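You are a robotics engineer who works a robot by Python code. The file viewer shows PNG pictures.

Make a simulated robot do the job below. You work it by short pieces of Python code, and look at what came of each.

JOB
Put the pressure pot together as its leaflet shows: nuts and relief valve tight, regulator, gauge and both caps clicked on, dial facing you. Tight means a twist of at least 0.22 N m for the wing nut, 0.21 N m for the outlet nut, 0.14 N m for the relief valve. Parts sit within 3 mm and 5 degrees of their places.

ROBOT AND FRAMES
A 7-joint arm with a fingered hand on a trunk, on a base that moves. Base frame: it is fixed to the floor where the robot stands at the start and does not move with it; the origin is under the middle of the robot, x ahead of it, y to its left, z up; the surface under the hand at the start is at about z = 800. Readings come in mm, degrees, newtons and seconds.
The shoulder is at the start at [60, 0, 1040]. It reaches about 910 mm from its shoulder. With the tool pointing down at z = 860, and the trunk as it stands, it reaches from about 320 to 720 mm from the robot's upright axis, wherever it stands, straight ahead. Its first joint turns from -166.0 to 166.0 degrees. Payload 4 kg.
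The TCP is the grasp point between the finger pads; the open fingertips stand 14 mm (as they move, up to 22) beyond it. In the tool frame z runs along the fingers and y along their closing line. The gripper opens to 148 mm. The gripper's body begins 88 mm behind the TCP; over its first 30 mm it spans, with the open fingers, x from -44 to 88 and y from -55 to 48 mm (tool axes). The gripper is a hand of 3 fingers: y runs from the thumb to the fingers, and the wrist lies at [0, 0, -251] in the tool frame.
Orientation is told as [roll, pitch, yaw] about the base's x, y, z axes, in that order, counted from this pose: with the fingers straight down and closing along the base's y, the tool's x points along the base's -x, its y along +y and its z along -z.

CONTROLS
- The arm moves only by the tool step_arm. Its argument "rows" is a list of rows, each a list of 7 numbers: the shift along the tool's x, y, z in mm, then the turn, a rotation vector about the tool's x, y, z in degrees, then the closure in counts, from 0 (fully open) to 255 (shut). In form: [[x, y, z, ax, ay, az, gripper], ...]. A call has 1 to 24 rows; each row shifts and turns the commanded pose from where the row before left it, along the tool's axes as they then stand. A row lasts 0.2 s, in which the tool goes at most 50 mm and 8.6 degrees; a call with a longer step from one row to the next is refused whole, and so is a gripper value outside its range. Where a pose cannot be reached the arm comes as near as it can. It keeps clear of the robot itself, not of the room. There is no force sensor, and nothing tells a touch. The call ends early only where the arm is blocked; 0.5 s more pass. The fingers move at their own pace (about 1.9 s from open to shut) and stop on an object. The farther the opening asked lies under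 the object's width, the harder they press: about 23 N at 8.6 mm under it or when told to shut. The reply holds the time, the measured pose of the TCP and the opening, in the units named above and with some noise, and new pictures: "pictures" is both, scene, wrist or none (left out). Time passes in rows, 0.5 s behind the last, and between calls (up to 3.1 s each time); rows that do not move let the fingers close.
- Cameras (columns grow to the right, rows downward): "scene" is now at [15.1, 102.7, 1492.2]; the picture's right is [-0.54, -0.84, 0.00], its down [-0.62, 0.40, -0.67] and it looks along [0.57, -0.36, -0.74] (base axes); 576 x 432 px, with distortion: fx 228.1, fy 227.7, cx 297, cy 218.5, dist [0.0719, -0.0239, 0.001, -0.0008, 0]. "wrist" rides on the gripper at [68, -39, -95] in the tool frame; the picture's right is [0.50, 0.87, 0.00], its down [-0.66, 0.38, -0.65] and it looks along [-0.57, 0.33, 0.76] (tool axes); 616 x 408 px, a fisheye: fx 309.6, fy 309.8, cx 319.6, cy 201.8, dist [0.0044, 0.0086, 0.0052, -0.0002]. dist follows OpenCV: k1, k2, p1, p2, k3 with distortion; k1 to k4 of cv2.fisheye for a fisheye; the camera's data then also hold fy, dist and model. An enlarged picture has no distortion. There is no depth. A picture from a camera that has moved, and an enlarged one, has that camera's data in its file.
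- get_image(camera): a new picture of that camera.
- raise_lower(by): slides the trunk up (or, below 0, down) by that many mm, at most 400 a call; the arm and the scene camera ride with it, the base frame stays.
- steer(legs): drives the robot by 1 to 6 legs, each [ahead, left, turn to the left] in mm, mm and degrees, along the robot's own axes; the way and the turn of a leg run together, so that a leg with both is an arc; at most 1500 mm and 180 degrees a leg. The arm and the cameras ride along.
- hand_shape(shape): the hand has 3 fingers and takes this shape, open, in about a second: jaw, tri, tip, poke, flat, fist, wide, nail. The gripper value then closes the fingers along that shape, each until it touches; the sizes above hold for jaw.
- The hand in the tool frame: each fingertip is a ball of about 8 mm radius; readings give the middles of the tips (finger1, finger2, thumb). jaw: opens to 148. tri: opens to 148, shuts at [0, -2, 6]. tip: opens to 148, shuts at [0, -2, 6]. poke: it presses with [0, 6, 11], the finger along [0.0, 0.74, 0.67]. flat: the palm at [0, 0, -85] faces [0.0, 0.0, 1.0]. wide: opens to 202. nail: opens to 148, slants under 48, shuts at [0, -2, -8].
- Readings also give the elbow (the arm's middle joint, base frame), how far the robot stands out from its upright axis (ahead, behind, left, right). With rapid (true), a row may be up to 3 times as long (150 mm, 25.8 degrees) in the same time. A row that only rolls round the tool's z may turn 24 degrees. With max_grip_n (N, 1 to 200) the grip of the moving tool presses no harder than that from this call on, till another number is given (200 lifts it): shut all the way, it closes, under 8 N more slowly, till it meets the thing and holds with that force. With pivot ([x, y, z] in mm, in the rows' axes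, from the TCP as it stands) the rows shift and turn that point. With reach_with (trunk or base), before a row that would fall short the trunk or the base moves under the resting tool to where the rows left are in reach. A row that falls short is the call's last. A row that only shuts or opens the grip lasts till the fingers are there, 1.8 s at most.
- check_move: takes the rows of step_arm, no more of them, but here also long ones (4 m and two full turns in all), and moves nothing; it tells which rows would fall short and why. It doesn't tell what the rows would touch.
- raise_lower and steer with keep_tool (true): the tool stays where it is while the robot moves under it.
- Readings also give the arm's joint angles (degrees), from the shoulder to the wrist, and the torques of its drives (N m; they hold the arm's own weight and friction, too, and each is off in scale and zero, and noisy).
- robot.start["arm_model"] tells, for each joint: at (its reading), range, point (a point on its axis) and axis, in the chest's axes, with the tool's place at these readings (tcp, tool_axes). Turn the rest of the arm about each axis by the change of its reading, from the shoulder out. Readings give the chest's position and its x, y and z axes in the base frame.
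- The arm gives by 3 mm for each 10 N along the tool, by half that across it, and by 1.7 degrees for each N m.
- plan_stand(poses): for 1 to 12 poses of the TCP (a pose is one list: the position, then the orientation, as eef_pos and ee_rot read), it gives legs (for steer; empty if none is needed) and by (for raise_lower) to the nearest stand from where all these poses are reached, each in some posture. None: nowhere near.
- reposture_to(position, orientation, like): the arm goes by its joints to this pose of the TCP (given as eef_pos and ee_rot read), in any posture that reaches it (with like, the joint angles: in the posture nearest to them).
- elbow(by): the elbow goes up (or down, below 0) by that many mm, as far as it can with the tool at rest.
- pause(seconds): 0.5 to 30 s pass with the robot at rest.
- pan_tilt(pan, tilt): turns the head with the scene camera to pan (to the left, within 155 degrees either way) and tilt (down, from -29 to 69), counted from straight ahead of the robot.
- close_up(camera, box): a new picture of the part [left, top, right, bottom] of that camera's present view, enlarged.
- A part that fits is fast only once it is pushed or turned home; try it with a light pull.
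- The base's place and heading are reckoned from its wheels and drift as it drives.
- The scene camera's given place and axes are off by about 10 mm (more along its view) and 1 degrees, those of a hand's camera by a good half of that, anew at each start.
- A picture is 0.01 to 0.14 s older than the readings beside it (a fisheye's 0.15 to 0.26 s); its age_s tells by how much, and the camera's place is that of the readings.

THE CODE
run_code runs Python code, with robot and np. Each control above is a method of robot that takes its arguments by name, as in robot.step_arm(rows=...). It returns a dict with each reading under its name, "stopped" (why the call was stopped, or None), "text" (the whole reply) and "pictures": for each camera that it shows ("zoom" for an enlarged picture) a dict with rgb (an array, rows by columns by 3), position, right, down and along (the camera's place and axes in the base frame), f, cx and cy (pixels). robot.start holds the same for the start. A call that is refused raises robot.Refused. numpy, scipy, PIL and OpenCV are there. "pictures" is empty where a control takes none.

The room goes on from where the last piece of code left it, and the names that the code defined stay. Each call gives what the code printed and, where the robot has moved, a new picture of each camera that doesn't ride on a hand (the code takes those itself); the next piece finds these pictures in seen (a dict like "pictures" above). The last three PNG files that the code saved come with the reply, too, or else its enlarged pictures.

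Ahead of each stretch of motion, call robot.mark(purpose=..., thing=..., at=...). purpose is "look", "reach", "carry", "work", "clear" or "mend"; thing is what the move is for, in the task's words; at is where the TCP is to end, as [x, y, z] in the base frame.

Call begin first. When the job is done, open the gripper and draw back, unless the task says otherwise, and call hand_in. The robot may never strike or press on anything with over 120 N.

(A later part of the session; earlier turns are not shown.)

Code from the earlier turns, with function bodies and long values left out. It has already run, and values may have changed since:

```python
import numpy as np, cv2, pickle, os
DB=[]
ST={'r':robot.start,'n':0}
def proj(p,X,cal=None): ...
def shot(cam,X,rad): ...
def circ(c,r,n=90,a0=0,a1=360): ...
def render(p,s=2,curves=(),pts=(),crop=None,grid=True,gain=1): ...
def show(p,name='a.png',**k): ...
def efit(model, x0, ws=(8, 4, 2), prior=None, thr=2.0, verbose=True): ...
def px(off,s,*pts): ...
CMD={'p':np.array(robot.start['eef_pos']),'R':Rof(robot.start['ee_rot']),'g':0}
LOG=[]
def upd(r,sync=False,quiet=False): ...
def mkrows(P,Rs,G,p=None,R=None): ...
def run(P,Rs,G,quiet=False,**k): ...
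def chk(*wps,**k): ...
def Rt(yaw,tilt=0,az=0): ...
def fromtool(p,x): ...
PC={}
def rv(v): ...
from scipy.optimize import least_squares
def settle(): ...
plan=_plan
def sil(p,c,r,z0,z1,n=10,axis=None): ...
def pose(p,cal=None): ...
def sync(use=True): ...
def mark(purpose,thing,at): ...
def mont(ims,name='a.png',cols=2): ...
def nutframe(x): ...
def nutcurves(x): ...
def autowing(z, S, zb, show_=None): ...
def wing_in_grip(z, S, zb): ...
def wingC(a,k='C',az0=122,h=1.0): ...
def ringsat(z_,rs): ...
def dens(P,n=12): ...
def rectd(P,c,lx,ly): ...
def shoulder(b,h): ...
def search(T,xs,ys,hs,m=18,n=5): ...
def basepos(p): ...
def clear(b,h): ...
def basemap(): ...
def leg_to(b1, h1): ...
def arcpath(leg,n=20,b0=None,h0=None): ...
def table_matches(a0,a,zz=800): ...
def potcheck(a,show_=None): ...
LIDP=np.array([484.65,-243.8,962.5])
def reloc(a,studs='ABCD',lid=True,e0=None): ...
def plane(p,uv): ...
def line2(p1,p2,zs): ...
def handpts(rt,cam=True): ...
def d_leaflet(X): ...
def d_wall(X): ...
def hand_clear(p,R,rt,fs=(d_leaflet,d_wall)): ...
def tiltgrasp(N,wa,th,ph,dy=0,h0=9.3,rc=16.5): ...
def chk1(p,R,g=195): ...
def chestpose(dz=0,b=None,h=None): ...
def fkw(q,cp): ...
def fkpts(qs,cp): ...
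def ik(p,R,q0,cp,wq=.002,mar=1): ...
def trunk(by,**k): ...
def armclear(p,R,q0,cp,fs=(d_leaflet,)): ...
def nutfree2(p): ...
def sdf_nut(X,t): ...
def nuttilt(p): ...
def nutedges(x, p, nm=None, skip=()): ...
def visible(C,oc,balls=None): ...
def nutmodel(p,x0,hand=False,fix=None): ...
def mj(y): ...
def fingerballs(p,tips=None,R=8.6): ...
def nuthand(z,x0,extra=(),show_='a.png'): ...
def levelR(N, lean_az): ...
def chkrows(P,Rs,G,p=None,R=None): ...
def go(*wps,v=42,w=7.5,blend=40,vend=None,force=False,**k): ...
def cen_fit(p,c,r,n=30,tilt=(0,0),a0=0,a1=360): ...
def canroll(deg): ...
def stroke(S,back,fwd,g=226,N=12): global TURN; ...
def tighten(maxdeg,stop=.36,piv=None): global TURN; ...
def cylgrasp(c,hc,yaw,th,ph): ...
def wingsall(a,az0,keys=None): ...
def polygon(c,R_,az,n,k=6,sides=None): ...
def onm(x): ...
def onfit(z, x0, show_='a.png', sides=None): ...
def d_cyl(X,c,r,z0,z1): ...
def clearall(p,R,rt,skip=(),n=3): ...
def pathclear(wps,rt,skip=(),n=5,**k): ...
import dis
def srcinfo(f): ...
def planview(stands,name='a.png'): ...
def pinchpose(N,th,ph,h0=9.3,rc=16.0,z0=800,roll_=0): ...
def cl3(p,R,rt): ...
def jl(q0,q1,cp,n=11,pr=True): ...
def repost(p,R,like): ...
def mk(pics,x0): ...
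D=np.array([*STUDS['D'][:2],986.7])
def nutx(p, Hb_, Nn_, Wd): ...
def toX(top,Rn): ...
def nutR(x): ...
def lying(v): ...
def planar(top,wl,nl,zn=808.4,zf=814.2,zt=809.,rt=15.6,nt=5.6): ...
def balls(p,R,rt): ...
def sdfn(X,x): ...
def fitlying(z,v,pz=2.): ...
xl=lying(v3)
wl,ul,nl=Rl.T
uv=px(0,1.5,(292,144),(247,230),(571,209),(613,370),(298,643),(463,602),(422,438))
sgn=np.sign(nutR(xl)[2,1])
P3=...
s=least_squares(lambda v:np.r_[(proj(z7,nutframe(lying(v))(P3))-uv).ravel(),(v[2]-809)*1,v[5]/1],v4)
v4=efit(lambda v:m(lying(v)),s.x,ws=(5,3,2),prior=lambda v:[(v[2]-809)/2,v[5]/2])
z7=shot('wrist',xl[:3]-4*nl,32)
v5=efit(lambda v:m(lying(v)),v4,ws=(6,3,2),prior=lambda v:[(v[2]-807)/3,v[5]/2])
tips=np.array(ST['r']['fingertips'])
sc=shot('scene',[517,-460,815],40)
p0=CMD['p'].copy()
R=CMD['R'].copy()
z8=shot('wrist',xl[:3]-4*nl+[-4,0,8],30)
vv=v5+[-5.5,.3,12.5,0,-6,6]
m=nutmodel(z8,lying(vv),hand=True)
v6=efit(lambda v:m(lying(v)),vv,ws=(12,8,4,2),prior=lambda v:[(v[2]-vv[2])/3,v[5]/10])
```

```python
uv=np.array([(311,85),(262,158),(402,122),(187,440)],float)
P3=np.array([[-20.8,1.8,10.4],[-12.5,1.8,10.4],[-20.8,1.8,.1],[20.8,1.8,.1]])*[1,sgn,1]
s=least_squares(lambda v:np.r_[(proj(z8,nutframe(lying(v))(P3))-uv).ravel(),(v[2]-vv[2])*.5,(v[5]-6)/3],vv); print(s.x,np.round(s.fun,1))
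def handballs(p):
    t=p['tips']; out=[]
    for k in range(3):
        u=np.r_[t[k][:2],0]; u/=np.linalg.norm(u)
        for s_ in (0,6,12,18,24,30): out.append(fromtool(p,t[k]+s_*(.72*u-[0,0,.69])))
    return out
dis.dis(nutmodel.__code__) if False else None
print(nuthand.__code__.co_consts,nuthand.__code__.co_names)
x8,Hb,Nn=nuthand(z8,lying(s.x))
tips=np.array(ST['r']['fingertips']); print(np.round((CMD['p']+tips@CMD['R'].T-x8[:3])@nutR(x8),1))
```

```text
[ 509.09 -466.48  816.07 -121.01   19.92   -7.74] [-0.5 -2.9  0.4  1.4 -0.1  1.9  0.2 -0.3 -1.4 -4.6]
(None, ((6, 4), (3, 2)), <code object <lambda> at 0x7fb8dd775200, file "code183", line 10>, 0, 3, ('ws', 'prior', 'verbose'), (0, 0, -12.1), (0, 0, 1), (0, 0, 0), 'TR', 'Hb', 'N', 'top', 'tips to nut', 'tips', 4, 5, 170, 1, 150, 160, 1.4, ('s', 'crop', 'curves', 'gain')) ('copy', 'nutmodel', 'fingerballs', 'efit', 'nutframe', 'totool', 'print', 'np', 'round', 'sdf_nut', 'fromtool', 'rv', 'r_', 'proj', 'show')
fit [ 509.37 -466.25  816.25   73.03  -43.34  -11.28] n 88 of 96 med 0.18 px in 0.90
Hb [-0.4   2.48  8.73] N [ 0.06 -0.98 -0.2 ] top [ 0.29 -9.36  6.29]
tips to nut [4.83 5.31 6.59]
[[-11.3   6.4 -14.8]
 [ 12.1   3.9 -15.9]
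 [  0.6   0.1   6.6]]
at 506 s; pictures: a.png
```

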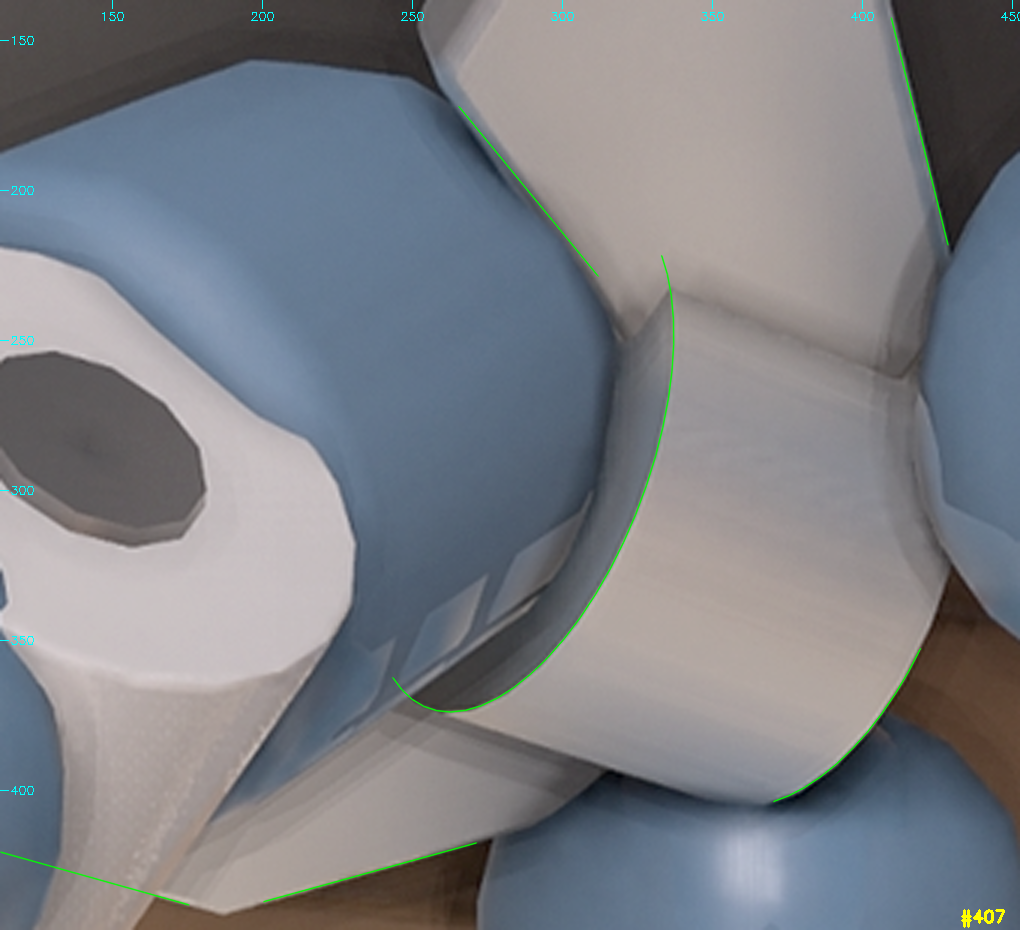

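```python
r=robot.pause(seconds=2); upd(r)
z9=shot('wrist',xl[:3]-4*nl+[-4,0,8],30)
x9,Hb9,Nn9=nuthand(z9,x8)
g=lambda z:cv2.cvtColor(z['rgb'],cv2.COLOR_RGB2GRAY)
fl=cv2.calcOpticalFlowFarneback(g(z8),g(z9),None,.5,3,25,5,7,1.5,0)
for pt in [(311,85),(262,158),(402,122),(337,235),(370,403),(187,438),(142,286),(370,520),(470,335)]: print(pt,fl[pt[1],pt[0]])
print(z9['f'])
```

```text
t 507.6 pos [ 512.16 -458.86  824.8 ] rot [  5.7 -12.7 -26.3] err [ 0.14 -0.99  1.48] [ 0.05  0.12 -0.12] gap 16.8 g 234 
  q [6.2, 48.3, 3.1, 94.6, -1.1, 23.4, -72.8] tq [0.13, -17.61, 0.26, -5.24, -0.04, -0.2, -0.02] 
  tips [[11.4, 6.8, 4.4], [-12.2, 6.6, 4.3], [0.1, -15.8, 4.8]] chest [-100.6, -368.9, 1107.8] 
fit [ 509.37 -466.25  816.24   73.03  -43.35  -11.29] n 88 of 96 med 0.18 px in 0.92
Hb [-0.4   2.48  8.74] N [ 0.06 -0.98 -0.2 ] top [ 0.29 -9.36  6.29]
tips to nut [4.83 5.31 6.59]
(311, 85) [0.03 0.03]
(262, 158) [0.   0.01]
(402, 122) [-0.04 -0.04]
(337, 235) [ 0.04 -0.06]
(370, 403) [-0.06  0.01]
(187, 438) [-0.03 -0.  ]
(142, 286) [-0.  0.]
(370, 520) [-0.   -0.01]
(470, 335) [0.04 0.01]
1160.6
at 508 s; pictures: scene, a.png
```

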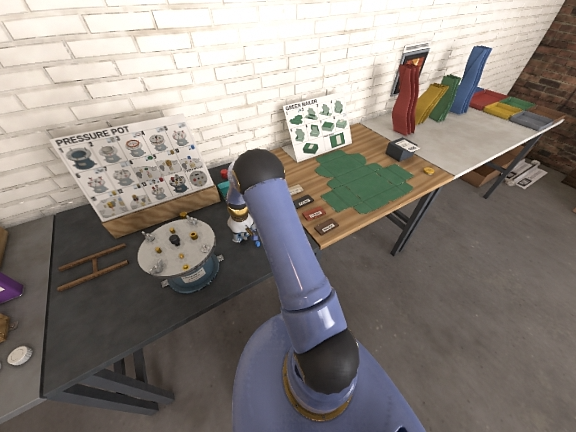

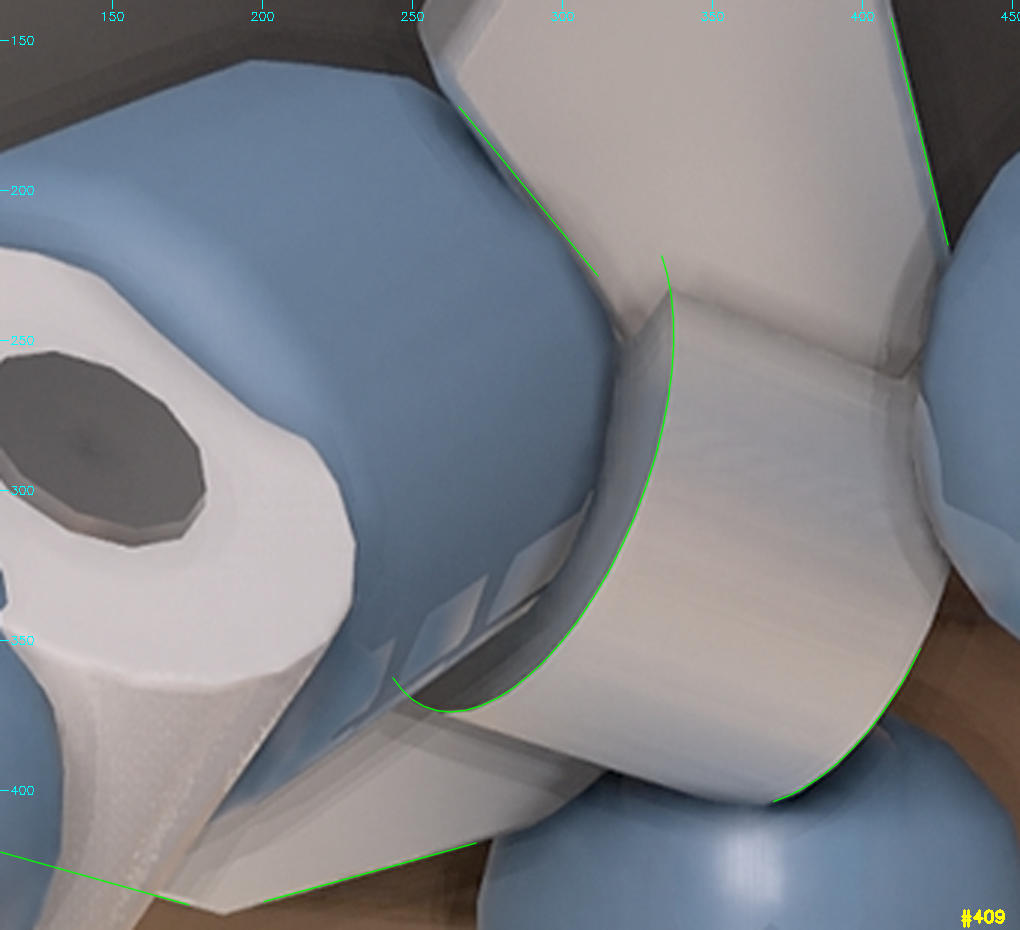

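```python
Hb,Nn=Hb9,Nn9; Wd=z9['TR'].T@nutR(x9)[:,0]
def placeR(tl,az=-140): return rv(tl*np.array([-np.sin(np.radians(az+180)),np.cos(np.radians(az+180)),0]))@levelR(Nn,az)
for tl in (0,3,6):
    R=placeR(tl); row=[]
    for eng in (4,6,8,10):
        p=D+[0,0,-eng]-R@Hb; c=clearall(p,R,14); row.append((round(c['flange'],1),round(c['washD'],1)))
    print(tl,np.round(R[:,2],2),np.round(R[:,0],2),row)
Rp=placeR(3); hov=D+[0,0,16]-Rp@Hb
wps=[([495,-455,900],Rt(-55,14,40),234),([455,-420,1010],Rt(-130,32,75),234),(hov+[-2,-25,20],Rt(-200,62,55),234),(hov,Rp,234)]
print(pathclear(wps,14,v=36,w=8)); chk(*wps,v=36,w=8)
P_,Rs_,G_=plan(wps,v=36,w=8); q=np.array(ST['r']['joint angles']); cp4=chestpose(-47)
for i in range(0,len(P_),3):
    q,e=ik(P_[i],Rs_[i],q,cp4)[:2]; print(i,np.round(P_[i]),np.round(q),round(e,1))
```

```text
0 [ 0.75  0.63 -0.2 ] [ 0.65 -0.76  0.06] [(0.5, 2.2), (-1.3, 0.3), (-3.1, -1.6), (-4.7, -3.5)]
3 [ 0.74  0.62 -0.25] [ 0.65 -0.76  0.06] [(1.6, 2.7), (-0.2, 0.7), (-2.0, -1.2), (-3.7, -3.1)]
6 [ 0.73  0.61 -0.3 ] [ 0.66 -0.75  0.06] [(2.7, 3.1), (0.8, 1.2), (-0.9, -0.8), (-2.9, -2.6)]
28 [(17.9, 'table'), (20.4, 'flange'), (21.3, 'washD'), (26.3, 'gauge'), (28.3, 'blue')]
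[(17.9, 'table'), (20.4, 'flange'), (21.3, 'washD'), (26.3, 'gauge'), (28.3, 'blue')]
28 rows: every row is in reach
fingertips at the last pose, as now bent (base frame): [[418.0, -318.0, 1001.0], [403.0, -300.0, 1000.0], [414.0, -305.0, 1022.0]]
0 [ 510. -457.  834.] [  7.  47.   4.  95.   1.  25. -71.] 0.0
3 [ 497. -455.  889.] [ 11.  41.   5.  94.  11.  36. -60.] 0.0
6 [ 485. -446.  927.] [ 11.  39.   3.  91.  19.  48. -44.] 0.0
9 [ 473. -436.  960.] [ 12.  37.   0.  90.  26.  57. -26.] 0.0
12 [ 461. -425.  993.] [13. 33. -1. 91. 33. 63. -9.] 0.0
15 [ 447. -406. 1013.] [15. 30. -2. 97. 43. 65.  5.] 0.0
18 [ 430. -378. 1019.] [ 18.  27.  -1. 108.  58.  63.  13.] 0.0
21 [ 414. -349. 1024.] [ 19.  23.   0. 122.  75.  61.  17.] 0.0
24 [ 406. -324. 1018.] [ 20.  24.   2. 136. 100.  62.  11.] 0.0
27 [ 407. -310. 1007.] [ 18.  29.   5. 143. 119.  69.   3.] 0.0
at 508 s; pictures: scene
```

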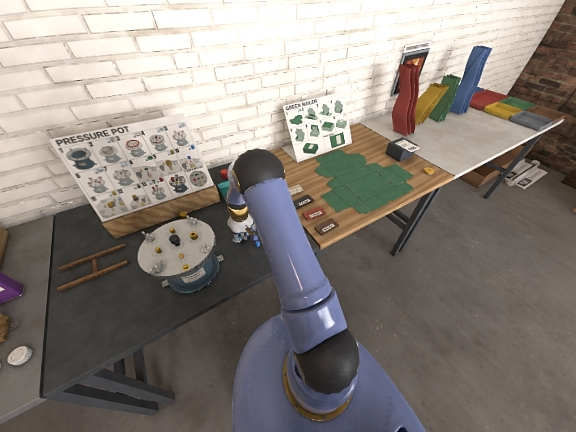

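```python
print(robot.check_move(rows=mkrows(np.array([w_[0] for w_ in wps]+[hov+[0,0,-24]],float),[w_[1] for w_ in wps]+[Rp],[234]*5))['text'])
mark('carry','wing nut',hov+[0,0,-22])
go(*wps,v=36,w=8,vend=4); settle(); sync()
za=shot('wrist',D+[0,0,12],38); sa=shot('scene',D+[0,0,12],36)
xa,Hb,Nn=nuthand(za,nutx(za,Hb,Nn,Wd),show_='b.png')
stud=lambda p:[circ(D,3.5)]+sil(p,D,3.9,966,986)
mont([render(za,s=1.4,curves=nutcurves(xa)+stud(za)),render(sa,s=1.7,curves=nutcurves(xa)+stud(sa))],'a.png')
```

```text
every row is in reach
fingertips at the last pose, as now bent (base frame): [[418.0, -318.0, 977.0], [403.0, -300.0, 975.0], [414.0, -305.0, 997.0]]
t 514.3 pos [ 407.33 -310.58 1008.2 ] rot [-75.1   3.1 130.7] err [ 0.17 -0.38  0.88] [-0.07  0.25 -0.16] gap 17.0 g 234 
  q [20.7, 28.5, 7.5, 142.9, 118.7, 67.7, 2.9] tq [0.02, -10.6, 0.62, -3.09, 0.1, 1.15, -0.06] 
  tips [[13.4, 7.8, 5.3], [-12.2, 6.6, 4.3], [0.1, -15.8, 4.8]] chest [-100.7, -368.9, 1107.8] 
fit [ 413.41 -304.82 1014.65    0.68   -0.65  136.89] n 94 of 102 med 0.17 px in 0.86
Hb [-0.46  2.63  9.34] N [ 0.06 -0.96 -0.27] top [ 0.24 -9.    6.08]
tips to nut [6.76 5.09 6.88]
montage scaled 0.9448416751787538
at 515 s; pictures: scene, b.png, a.png
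```

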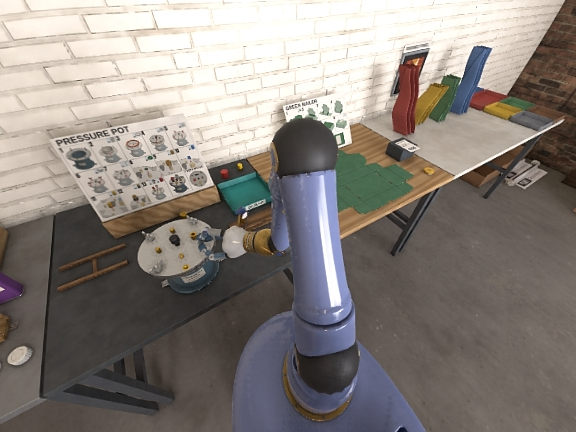

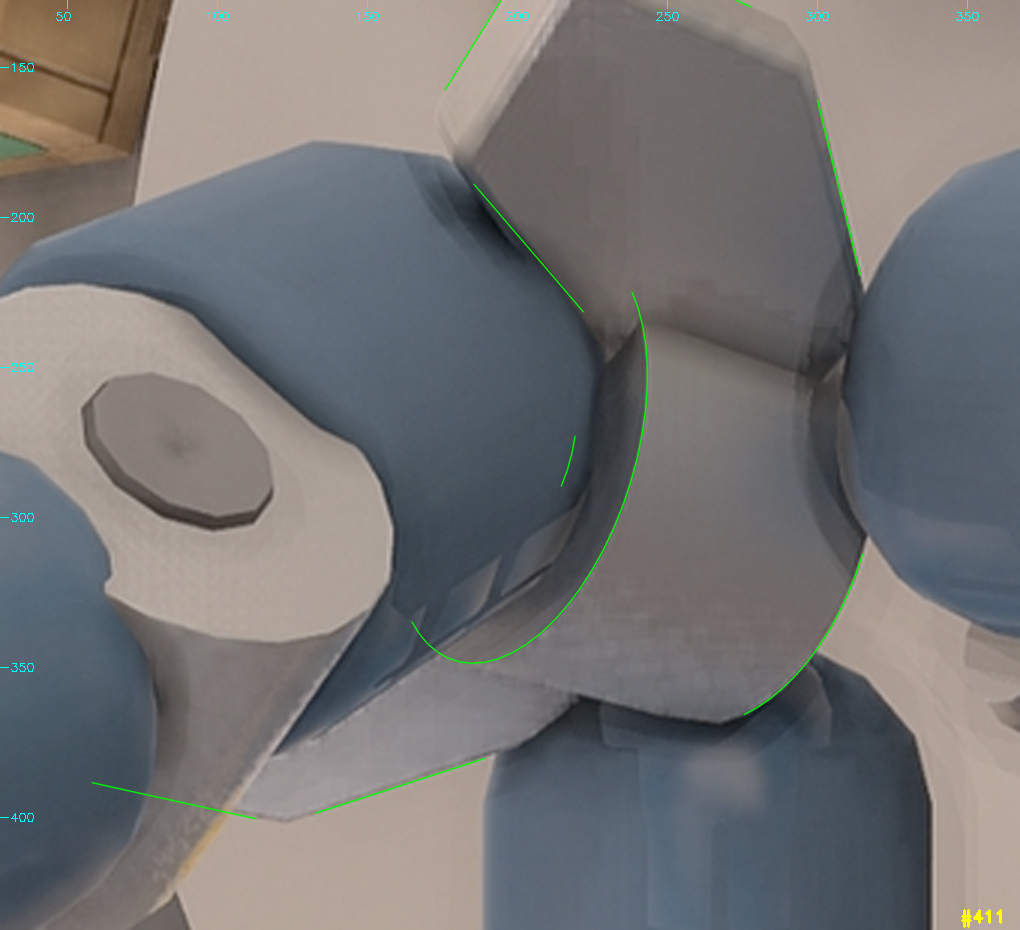

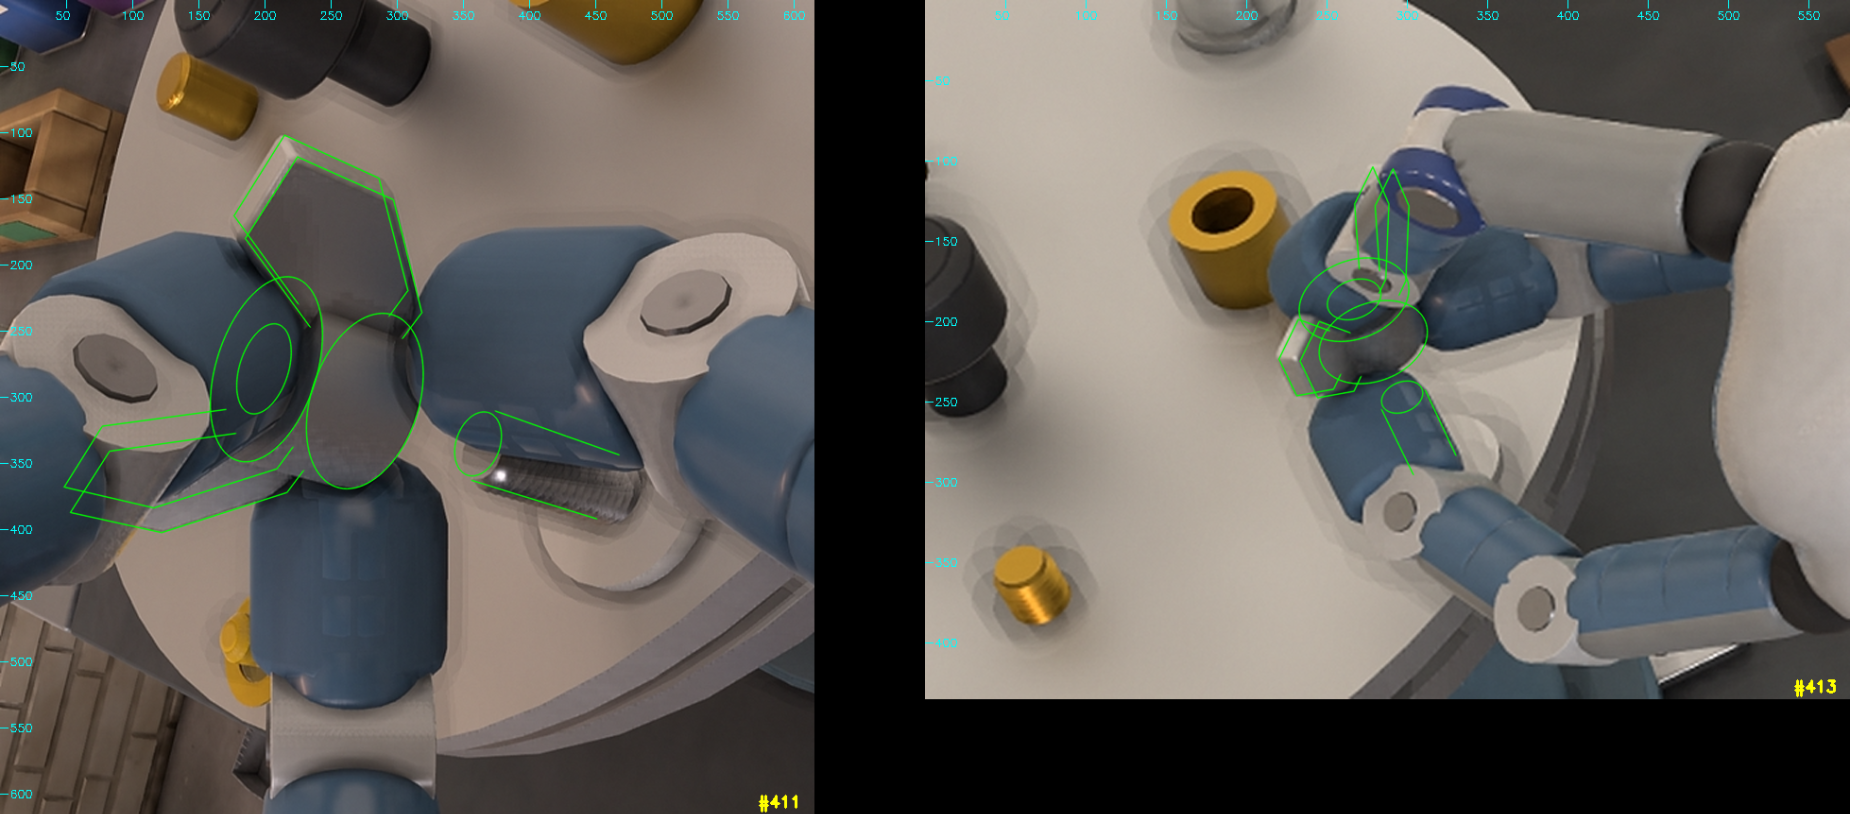

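```python
SP=[DB[369],DB[392],DB[397]]
PORT={'G':[536.4,-248.5,979.2,5.3,6.6],'R':[489.3,-191.9,979.2,5.3,6.6],'V':[429.9,-239.3,974,3.8,4.6],'O':[480.2,-295.6,980.5,9.5,9.5],'K':[484.7,-243.8,1001,10,12.9]}
def portm(k,ps):
    def m(x):
        out=[]
        for p in ps:
            out.append((p,circ(x[:3],x[3],50),0))
            if k=='O': out.append((p,circ(x[:3],x[5],40),0))
            zt=x[2]-(2 if k!='K' else 4); zb=964 if k!='K' else 986
            for s_ in sil(p,x,x[4],zb,zt,8): out.append((p,s_,0))
        return out
    return m
ims=[]
for k in PORT:
    x0=PORT[k]+([5.3] if k=='O' else [])
    m=portm(k,SP); x=efit(m,x0,ws=(4,2,1.5)); PORT[k]=x
    for p in SP:
        c=proj(p,x[:3]-[0,0,6])[0]; h=50 if k=='K' else 36
        ims.append(cv2.resize(render(p,s=5,curves=[mm[1] for mm in m(x) if mm[0] is p],crop=[c[0]-h,c[1]-h,c[0]+h,c[1]+h],grid=False),(360,360)))
mont([ims[i*3+j] for j in range(3) for i in range(5)],'a.png',5)
```

```text
fit [ 539.96 -249.32  972.53    6.04    5.9 ] n 134 of 198 med 0.23 px in 0.81
fit [ 489.44 -191.88  978.41    5.94    5.97] n 190 of 198 med 0.19 px in 0.95
fit [ 429.88 -238.59  974.33    3.91    4.98] n 178 of 198 med 0.13 px in 0.92
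fit [ 479.64 -295.63  980.65    9.46    9.42    5.49] n 313 of 318 med 0.07 px in 0.97
fit [ 486.28 -243.59  998.93   10.06   12.94] n 178 of 198 med 0.26 px in 0.74
at 515 s; pictures: a.png
```

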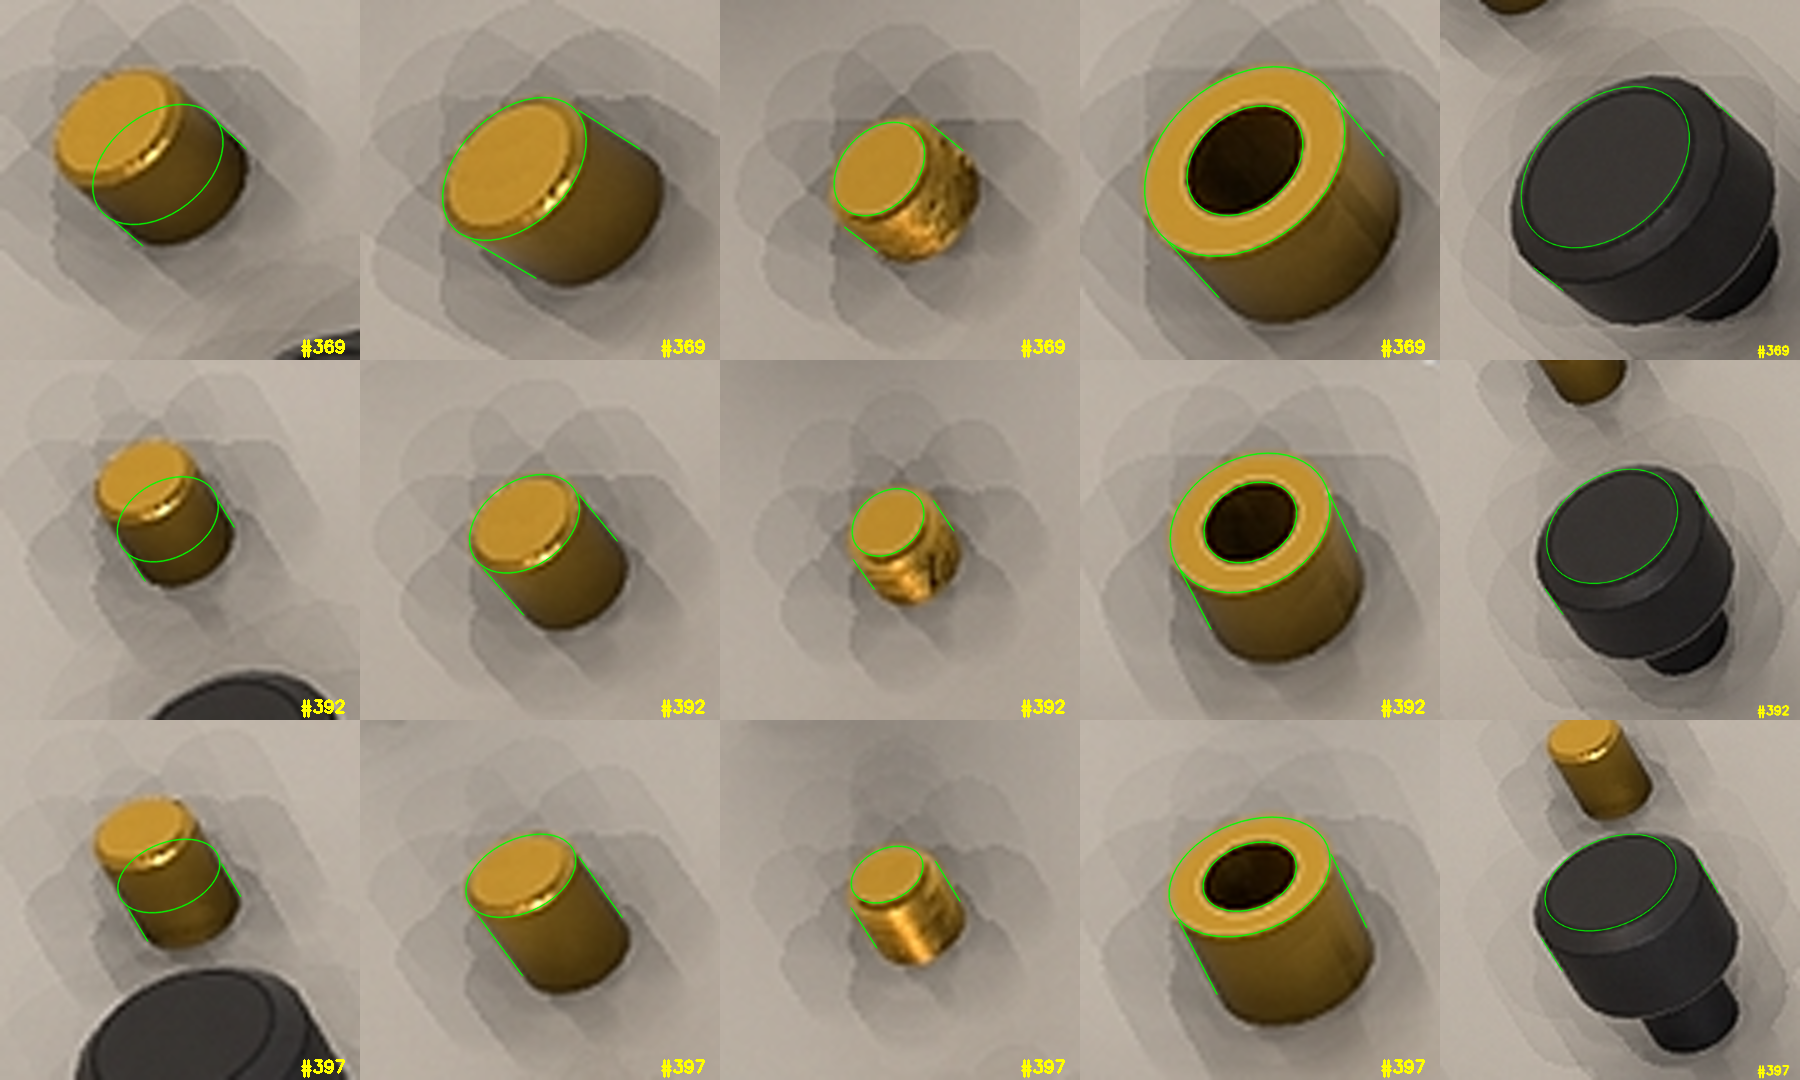

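```python
m=portm('G',SP); PORT['G']=efit(m,[539.9,-249.3,978.4,5.95,5.95],ws=(2,1.5))
WD=efit(lambda x:[(p,circ(x[:3],x[3],60,a0=90,a1=300),0) for p in SP],[413,-305,965.7,12],ws=(4,2),prior=lambda x:[(x[2]-965.6)/.3])
zw=shot('wrist',[455,-265,975],110)
zl=shot('wrist',D+[0,0,-15],26)
def locm(d):
    k=('wrist',zw['n']); PC[k]=np.r_[d[3:],d[:3]]
    O=PORT['O']; out=[(zw,circ(O[:3],O[3],50),0),(zw,circ(O[:3],O[5],30),0)]
    for k_ in 'ORG':
        x=PORT[k_]; out+=[(zw,s_,0) for s_ in sil(zw,x,x[4],964,x[2]-2,8)]
    out+=[(zw,s_,0) for s_ in sil(zw,LIDP,12.92,986,995,8)]
    out.append((zl,circ(WD[:3],WD[3],40,a0=100,a1=215),0))
    out.append((zl,sil(zl,D,3.95,968,984,14)[SIDE],0))
    return out
SIDE=0
d0=np.zeros(6); d0[2]=1.5
mont([render(zw,s=1.5,curves=[mm[1] for mm in locm(d0) if mm[0] is zw]+[circ(LIDP,109.7,200)]),render(zl,s=1.5,curves=[mm[1] for mm in locm(d0) if mm[0] is zl])],'a.png')
```

```text
fit [ 541.47 -249.21  977.05    6.14    5.92] n 100 of 198 med 0.12 px in 0.87
fit [ 413.72 -304.81  965.71   11.45] n 181 of 180 med 0.09 px in 1.00
at 515 s; pictures: a.png
```

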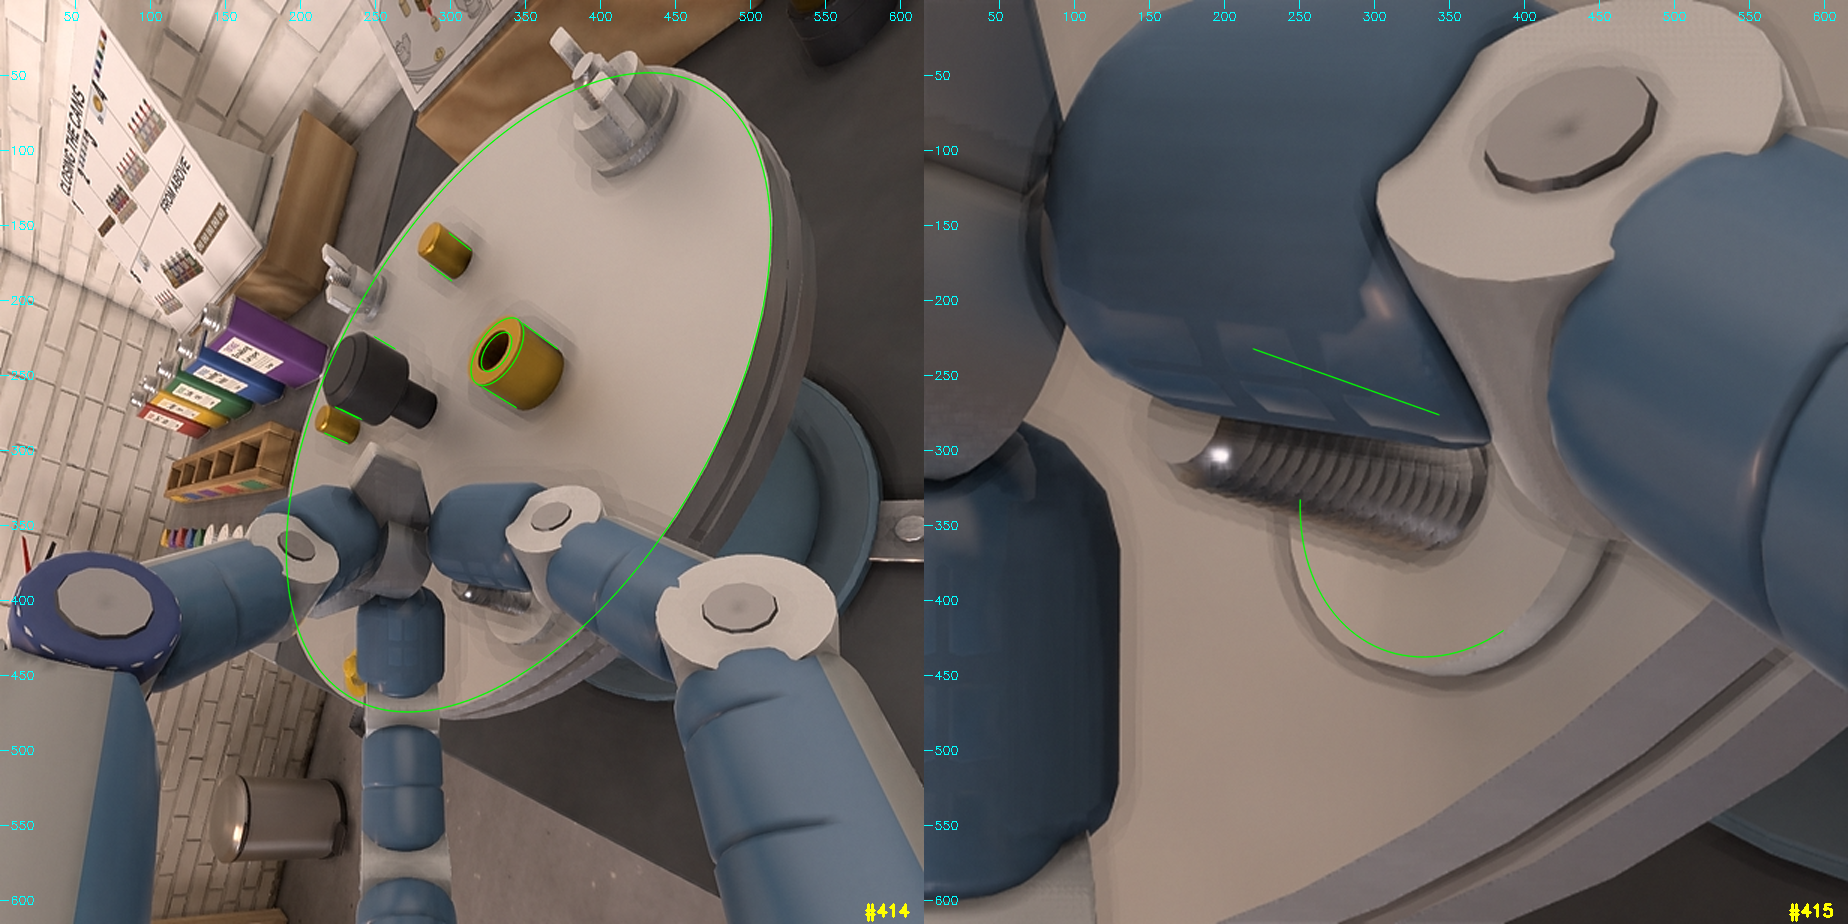

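```python
m=portm('G',SP); PORT['G']=efit(m,[539.6,-249.,981,5.95,5.95],ws=(3,2,1.5))
SIDE=1
dw=efit(locm,d0,ws=(5,3,2),prior=lambda d:np.r_[d[:3]/2,d[3:]/.25]); locm(dw)
mont([render(zw,s=3,crop=[200,130,420,330],curves=[mm[1] for mm in locm(dw) if mm[0] is zw]),render(zl,s=1.5,curves=[mm[1] for mm in locm(dw) if mm[0] is zl]+[circ(D,3.4)])],'a.png')
xa2=xa+np.r_[dw[:3],0,0,0]
mw=nutmodel(za,xa2,fingerballs(za)); xa2=efit(mw,xa2,ws=(4,2))
show(sa,'b.png',s=5,crop=[190,140,350,290],curves=nutcurves(xa2))
print(nutframe(xa2)(np.array([[0,0,-12.1],[0,0,0]]))-D)
```

```text
fit [ 542.22 -249.18  978.61    5.93    5.95] n 186 of 198 med 0.15 px in 0.96
fit [ 0.88  0.34  1.05  0.05  0.85 -0.01] n 165 of 198 med 0.16 px in 0.95
fit [ 414.39 -304.47 1015.6     0.73    0.16  136.88] n 87 of 97 med 0.17 px in 0.87
[[ 1.37  0.66 16.8 ]
 [ 1.4   0.51 28.9 ]]
at 515 s; pictures: a.png, b.png
```

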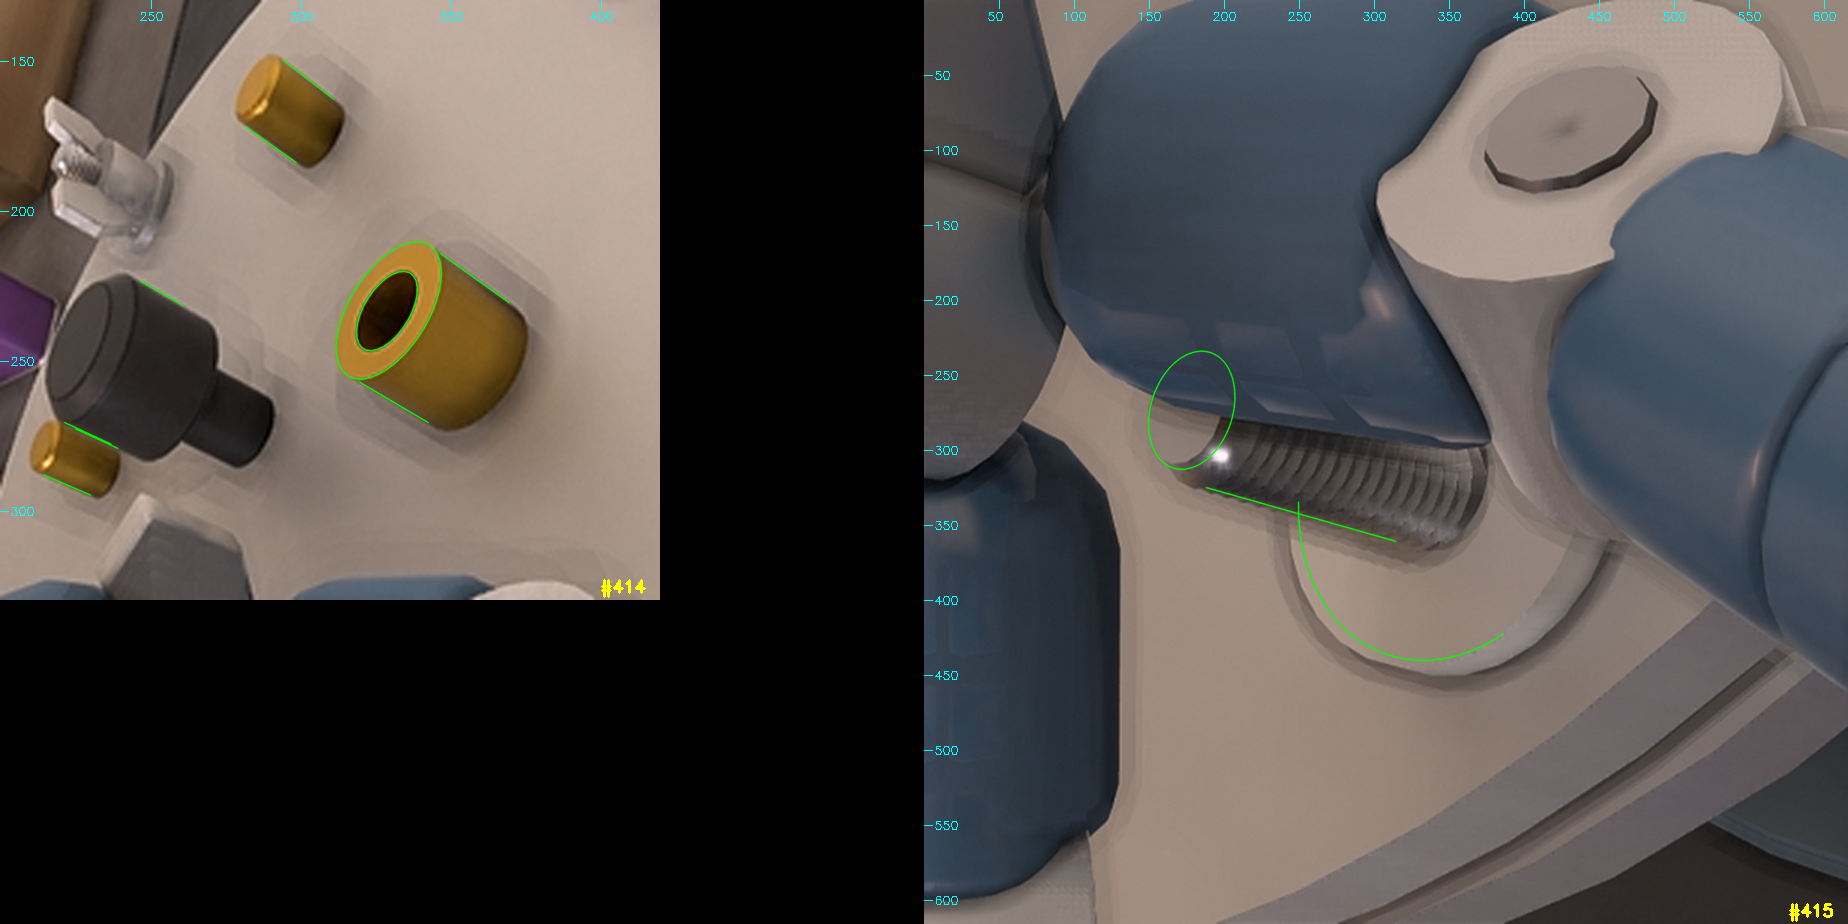

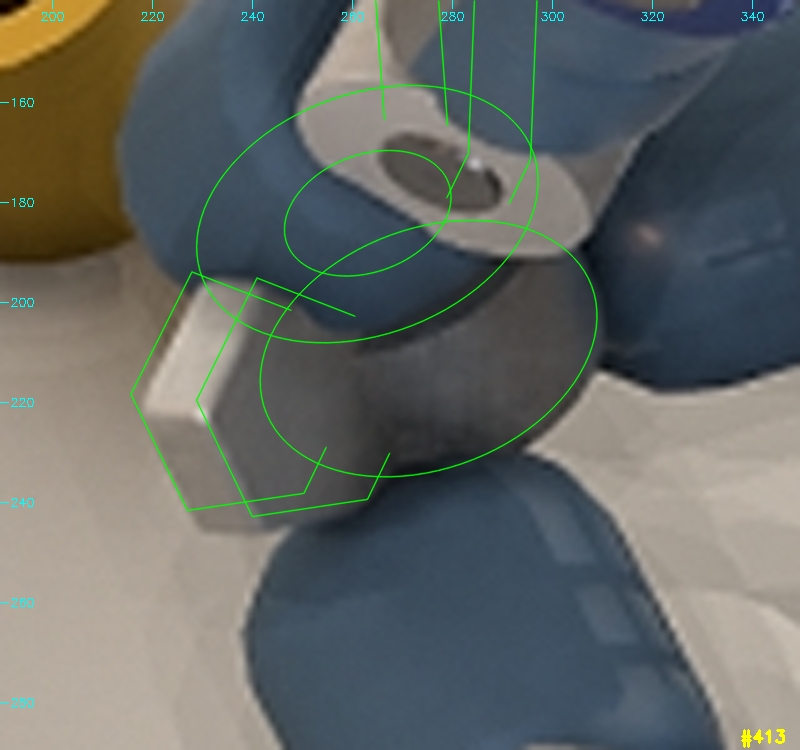

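```python
def locs(d):
    PC[('scene',sa['n'])]=np.r_[0,0,0,d[0],d[1],0]; O=PORT['O']; V=PORT['V']
    return [(sa,circ(O[:3],O[3],50,a0=20,a1=250),0),(sa,circ(O[:3],O[5],30),0),(sa,circ(V[:3],V[3],30),0)]+[(sa,s_,0) for s_ in sil(sa,V,V[4],964,972,8)]
ds=efit(locs,[0,0],ws=(4,2)); locs(ds)
def scenenut(x):
    f=nutframe(x); s=1 if nutR(x)[1,0]>0 else -1; out=[]
    t=np.sign((pose(sa)[0]-x[:3])@nutR(x)[:,1])*1.8
    L=lambda a,b,n=8:f(np.linspace(a,b,n+2)[1:-1]*[s,1,1])
    out+=[L([13,-t,10.4],[20.8,-t,10.4]),L([13,t,10.4],[20.8,t,10.4]),L([20.8,-t,10.4],[20.8,t,10.4],5),L([20.8,-t,10.4],[20.8,-t,.1]),L([20.8,-t,.1],[20.8,t,.1],5),L([20.8,t,.1],[14,t,-7.7])]
    out.append(f(circ([0,0,-12.1],9,12,*( (np.array([205,245])-x[5]) ))))
    out.append(f(circ([0,0,0],9,12,*( (np.array([180,220])-x[5]) ))))
    return [(sa,c,0) for c in out]
xj=efit(lambda x:mw(x)+scenenut(x)*2,xa2+[-.5,-.3,0,0,0,0],ws=(4,3,2))
print(nutframe(xj)(np.array([[0,0,-12.1],[0,0,0]]))-D, nutR(xj)[:,2])
mont([render(sa,s=5,crop=[190,140,350,290],curves=[c[1] for c in scenenut(xj)]),render(za,s=2.5,crop=[50,90,370,410],curves=[c[1] for c in mw(xj)])],'a.png')
```

```text
fit [ 0.64 -0.01] n 126 of 126 med 0.15 px in 0.98
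fit [ 414.37 -304.35 1015.21   -0.23    0.18  137.66] n 205 of 229 med 0.36 px in 0.67
[[ 1.35  0.58 16.41]
 [ 1.39  0.63 28.51]] [0. 0. 1.]
at 515 s; pictures: a.png
```

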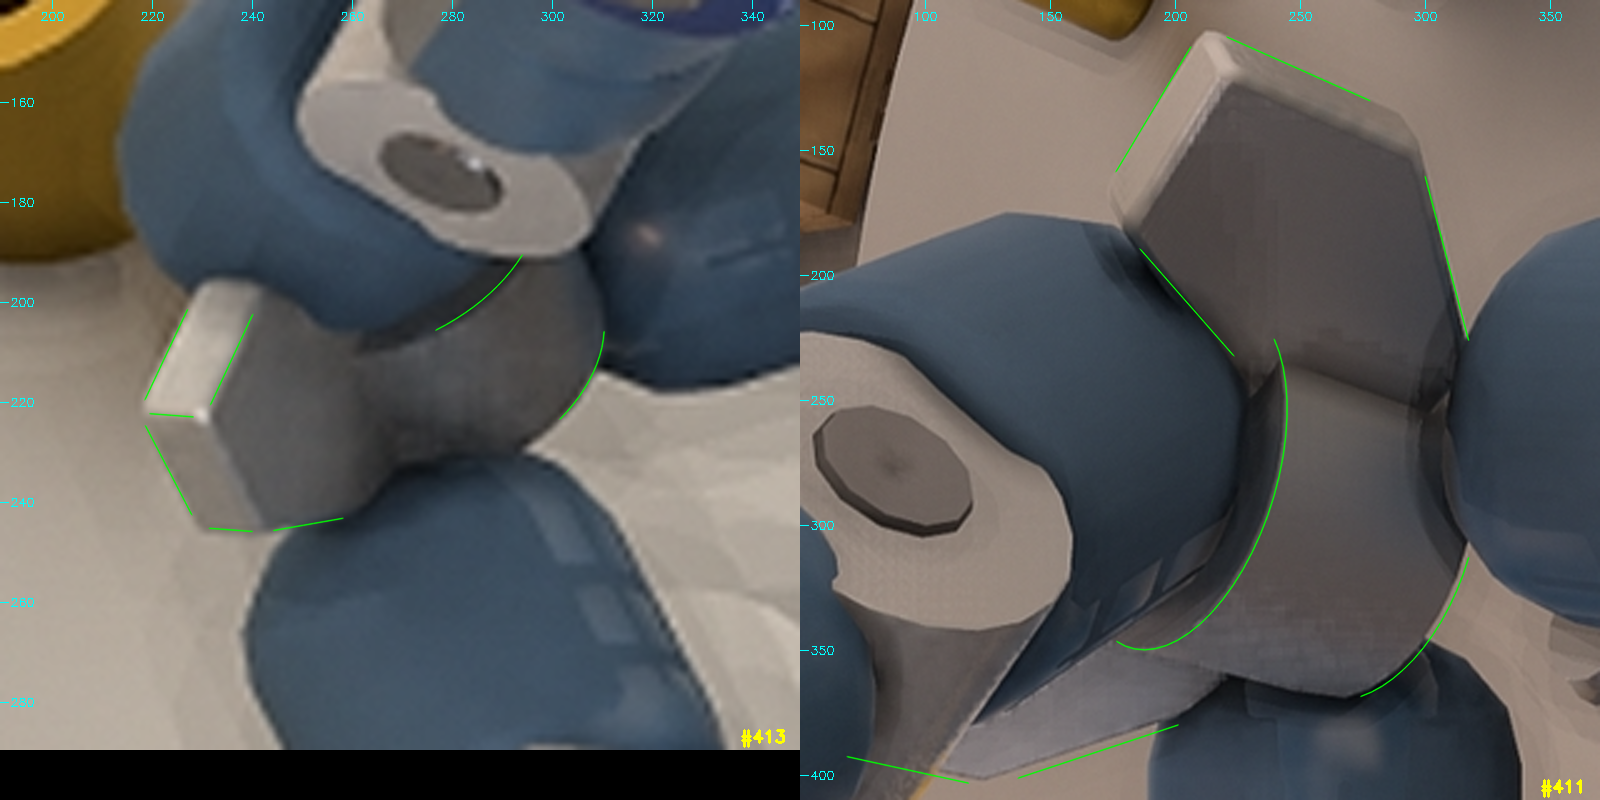

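```python
t0=np.array(ST['r']['joint torques'])
p0=CMD['p'].copy()
go((p0+[-1.3,-.55,-4],None,234),(p0+[-1.3,-.55,-14.4],None,234),v=6,vend=2,blend=2); settle()
def hovercheck(dz,d0):
    global zw,zl,za,sa,mw
    zw=shot('wrist',[455,-265,975],110); zl=shot('wrist',D+[0,0,-10],26); za=shot('wrist',D+[0,0,dz+4],32); sa=shot('scene',D+[0,0,12],36)
    def lm(d): return [mm for mm in locm(d) if mm[0] is zw or len(mm[1])==40]
    dw=efit(lm,d0,ws=(4,2),prior=lambda d:np.r_[(d[:3]-d0[:3])/1,(d[3:]-d0[3:])/.25]); lm(dw)
    ds_=efit(locs,ds,ws=(4,2)); locs(ds_)
    x=np.r_[D+[0,0,dz+12.1],xj[3:]]
    mw=nutmodel(za,x,fingerballs(za)); x=efit(mw,x,ws=(8,4,2)); print('wrist only',nutframe(x)(np.array([[0,0,-12.1]]))-D)
    mw=nutmodel(za,x,fingerballs(za)); x=efit(lambda x:mw(x)+scenenut(x)*2,x,ws=(4,3,2))
    print(nutframe(x)(np.array([[0,0,-12.1],[0,0,0]]))-D, nutR(x)[:,2])
    mont([render(sa,s=1.9,curves=[c[1] for c in scenenut(x)],crop=[130,80,480,430]),render(za,s=1.5,curves=[c[1] for c in mw(x)]+[circ(D,3.4)]+sil(za,D,3.95,968,984))],'a.png')
    return x,dw
xk,dw2=hovercheck(2,dw); print(np.array(ST['r']['joint torques'])-t0)
```

```text
t 516.0 pos [ 406.72 -309.99  994.1 ] rot [-75.1   3.1 130.7] err [0.69 0.84 1.01] [-0.06  0.18 -0.12] gap 17.0 g 234 
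  q [20.6, 31.4, 7.3, 142.7, 119.4, 68.9, 0.3] tq [0.1, -11.91, 0.81, -2.3, 0.02, 1.01, -0.01] 
  tips [[13.4, 7.8, 5.3], [-12.2, 6.6, 4.3], [0.1, -13.5, 4.5]] chest [-100.7, -368.8, 1107.8] 
fit [1.08 1.34 0.77 0.4  0.13 0.09] n 187 of 184 med 0.13 px in 0.94
fit [ 0.6 -0. ] n 126 of 126 med 0.16 px in 0.98
fit [ 413.18 -304.12 1001.03    0.99   -0.63  136.84] n 82 of 88 med 0.15 px in 0.87
wrist only [[0.32 1.07 2.24]]
fit [ 413.26 -303.96 1001.04    1.07    0.53  137.45] n 195 of 208 med 0.32 px in 0.78
[[ 0.16  1.25  2.24]
 [ 0.27  1.02 14.34]] [ 0.01 -0.02  1.  ]
[ 0.03  0.03 -0.01  0.43 -0.01  0.04 -0.01]
at 516 s; pictures: scene, a.png
```

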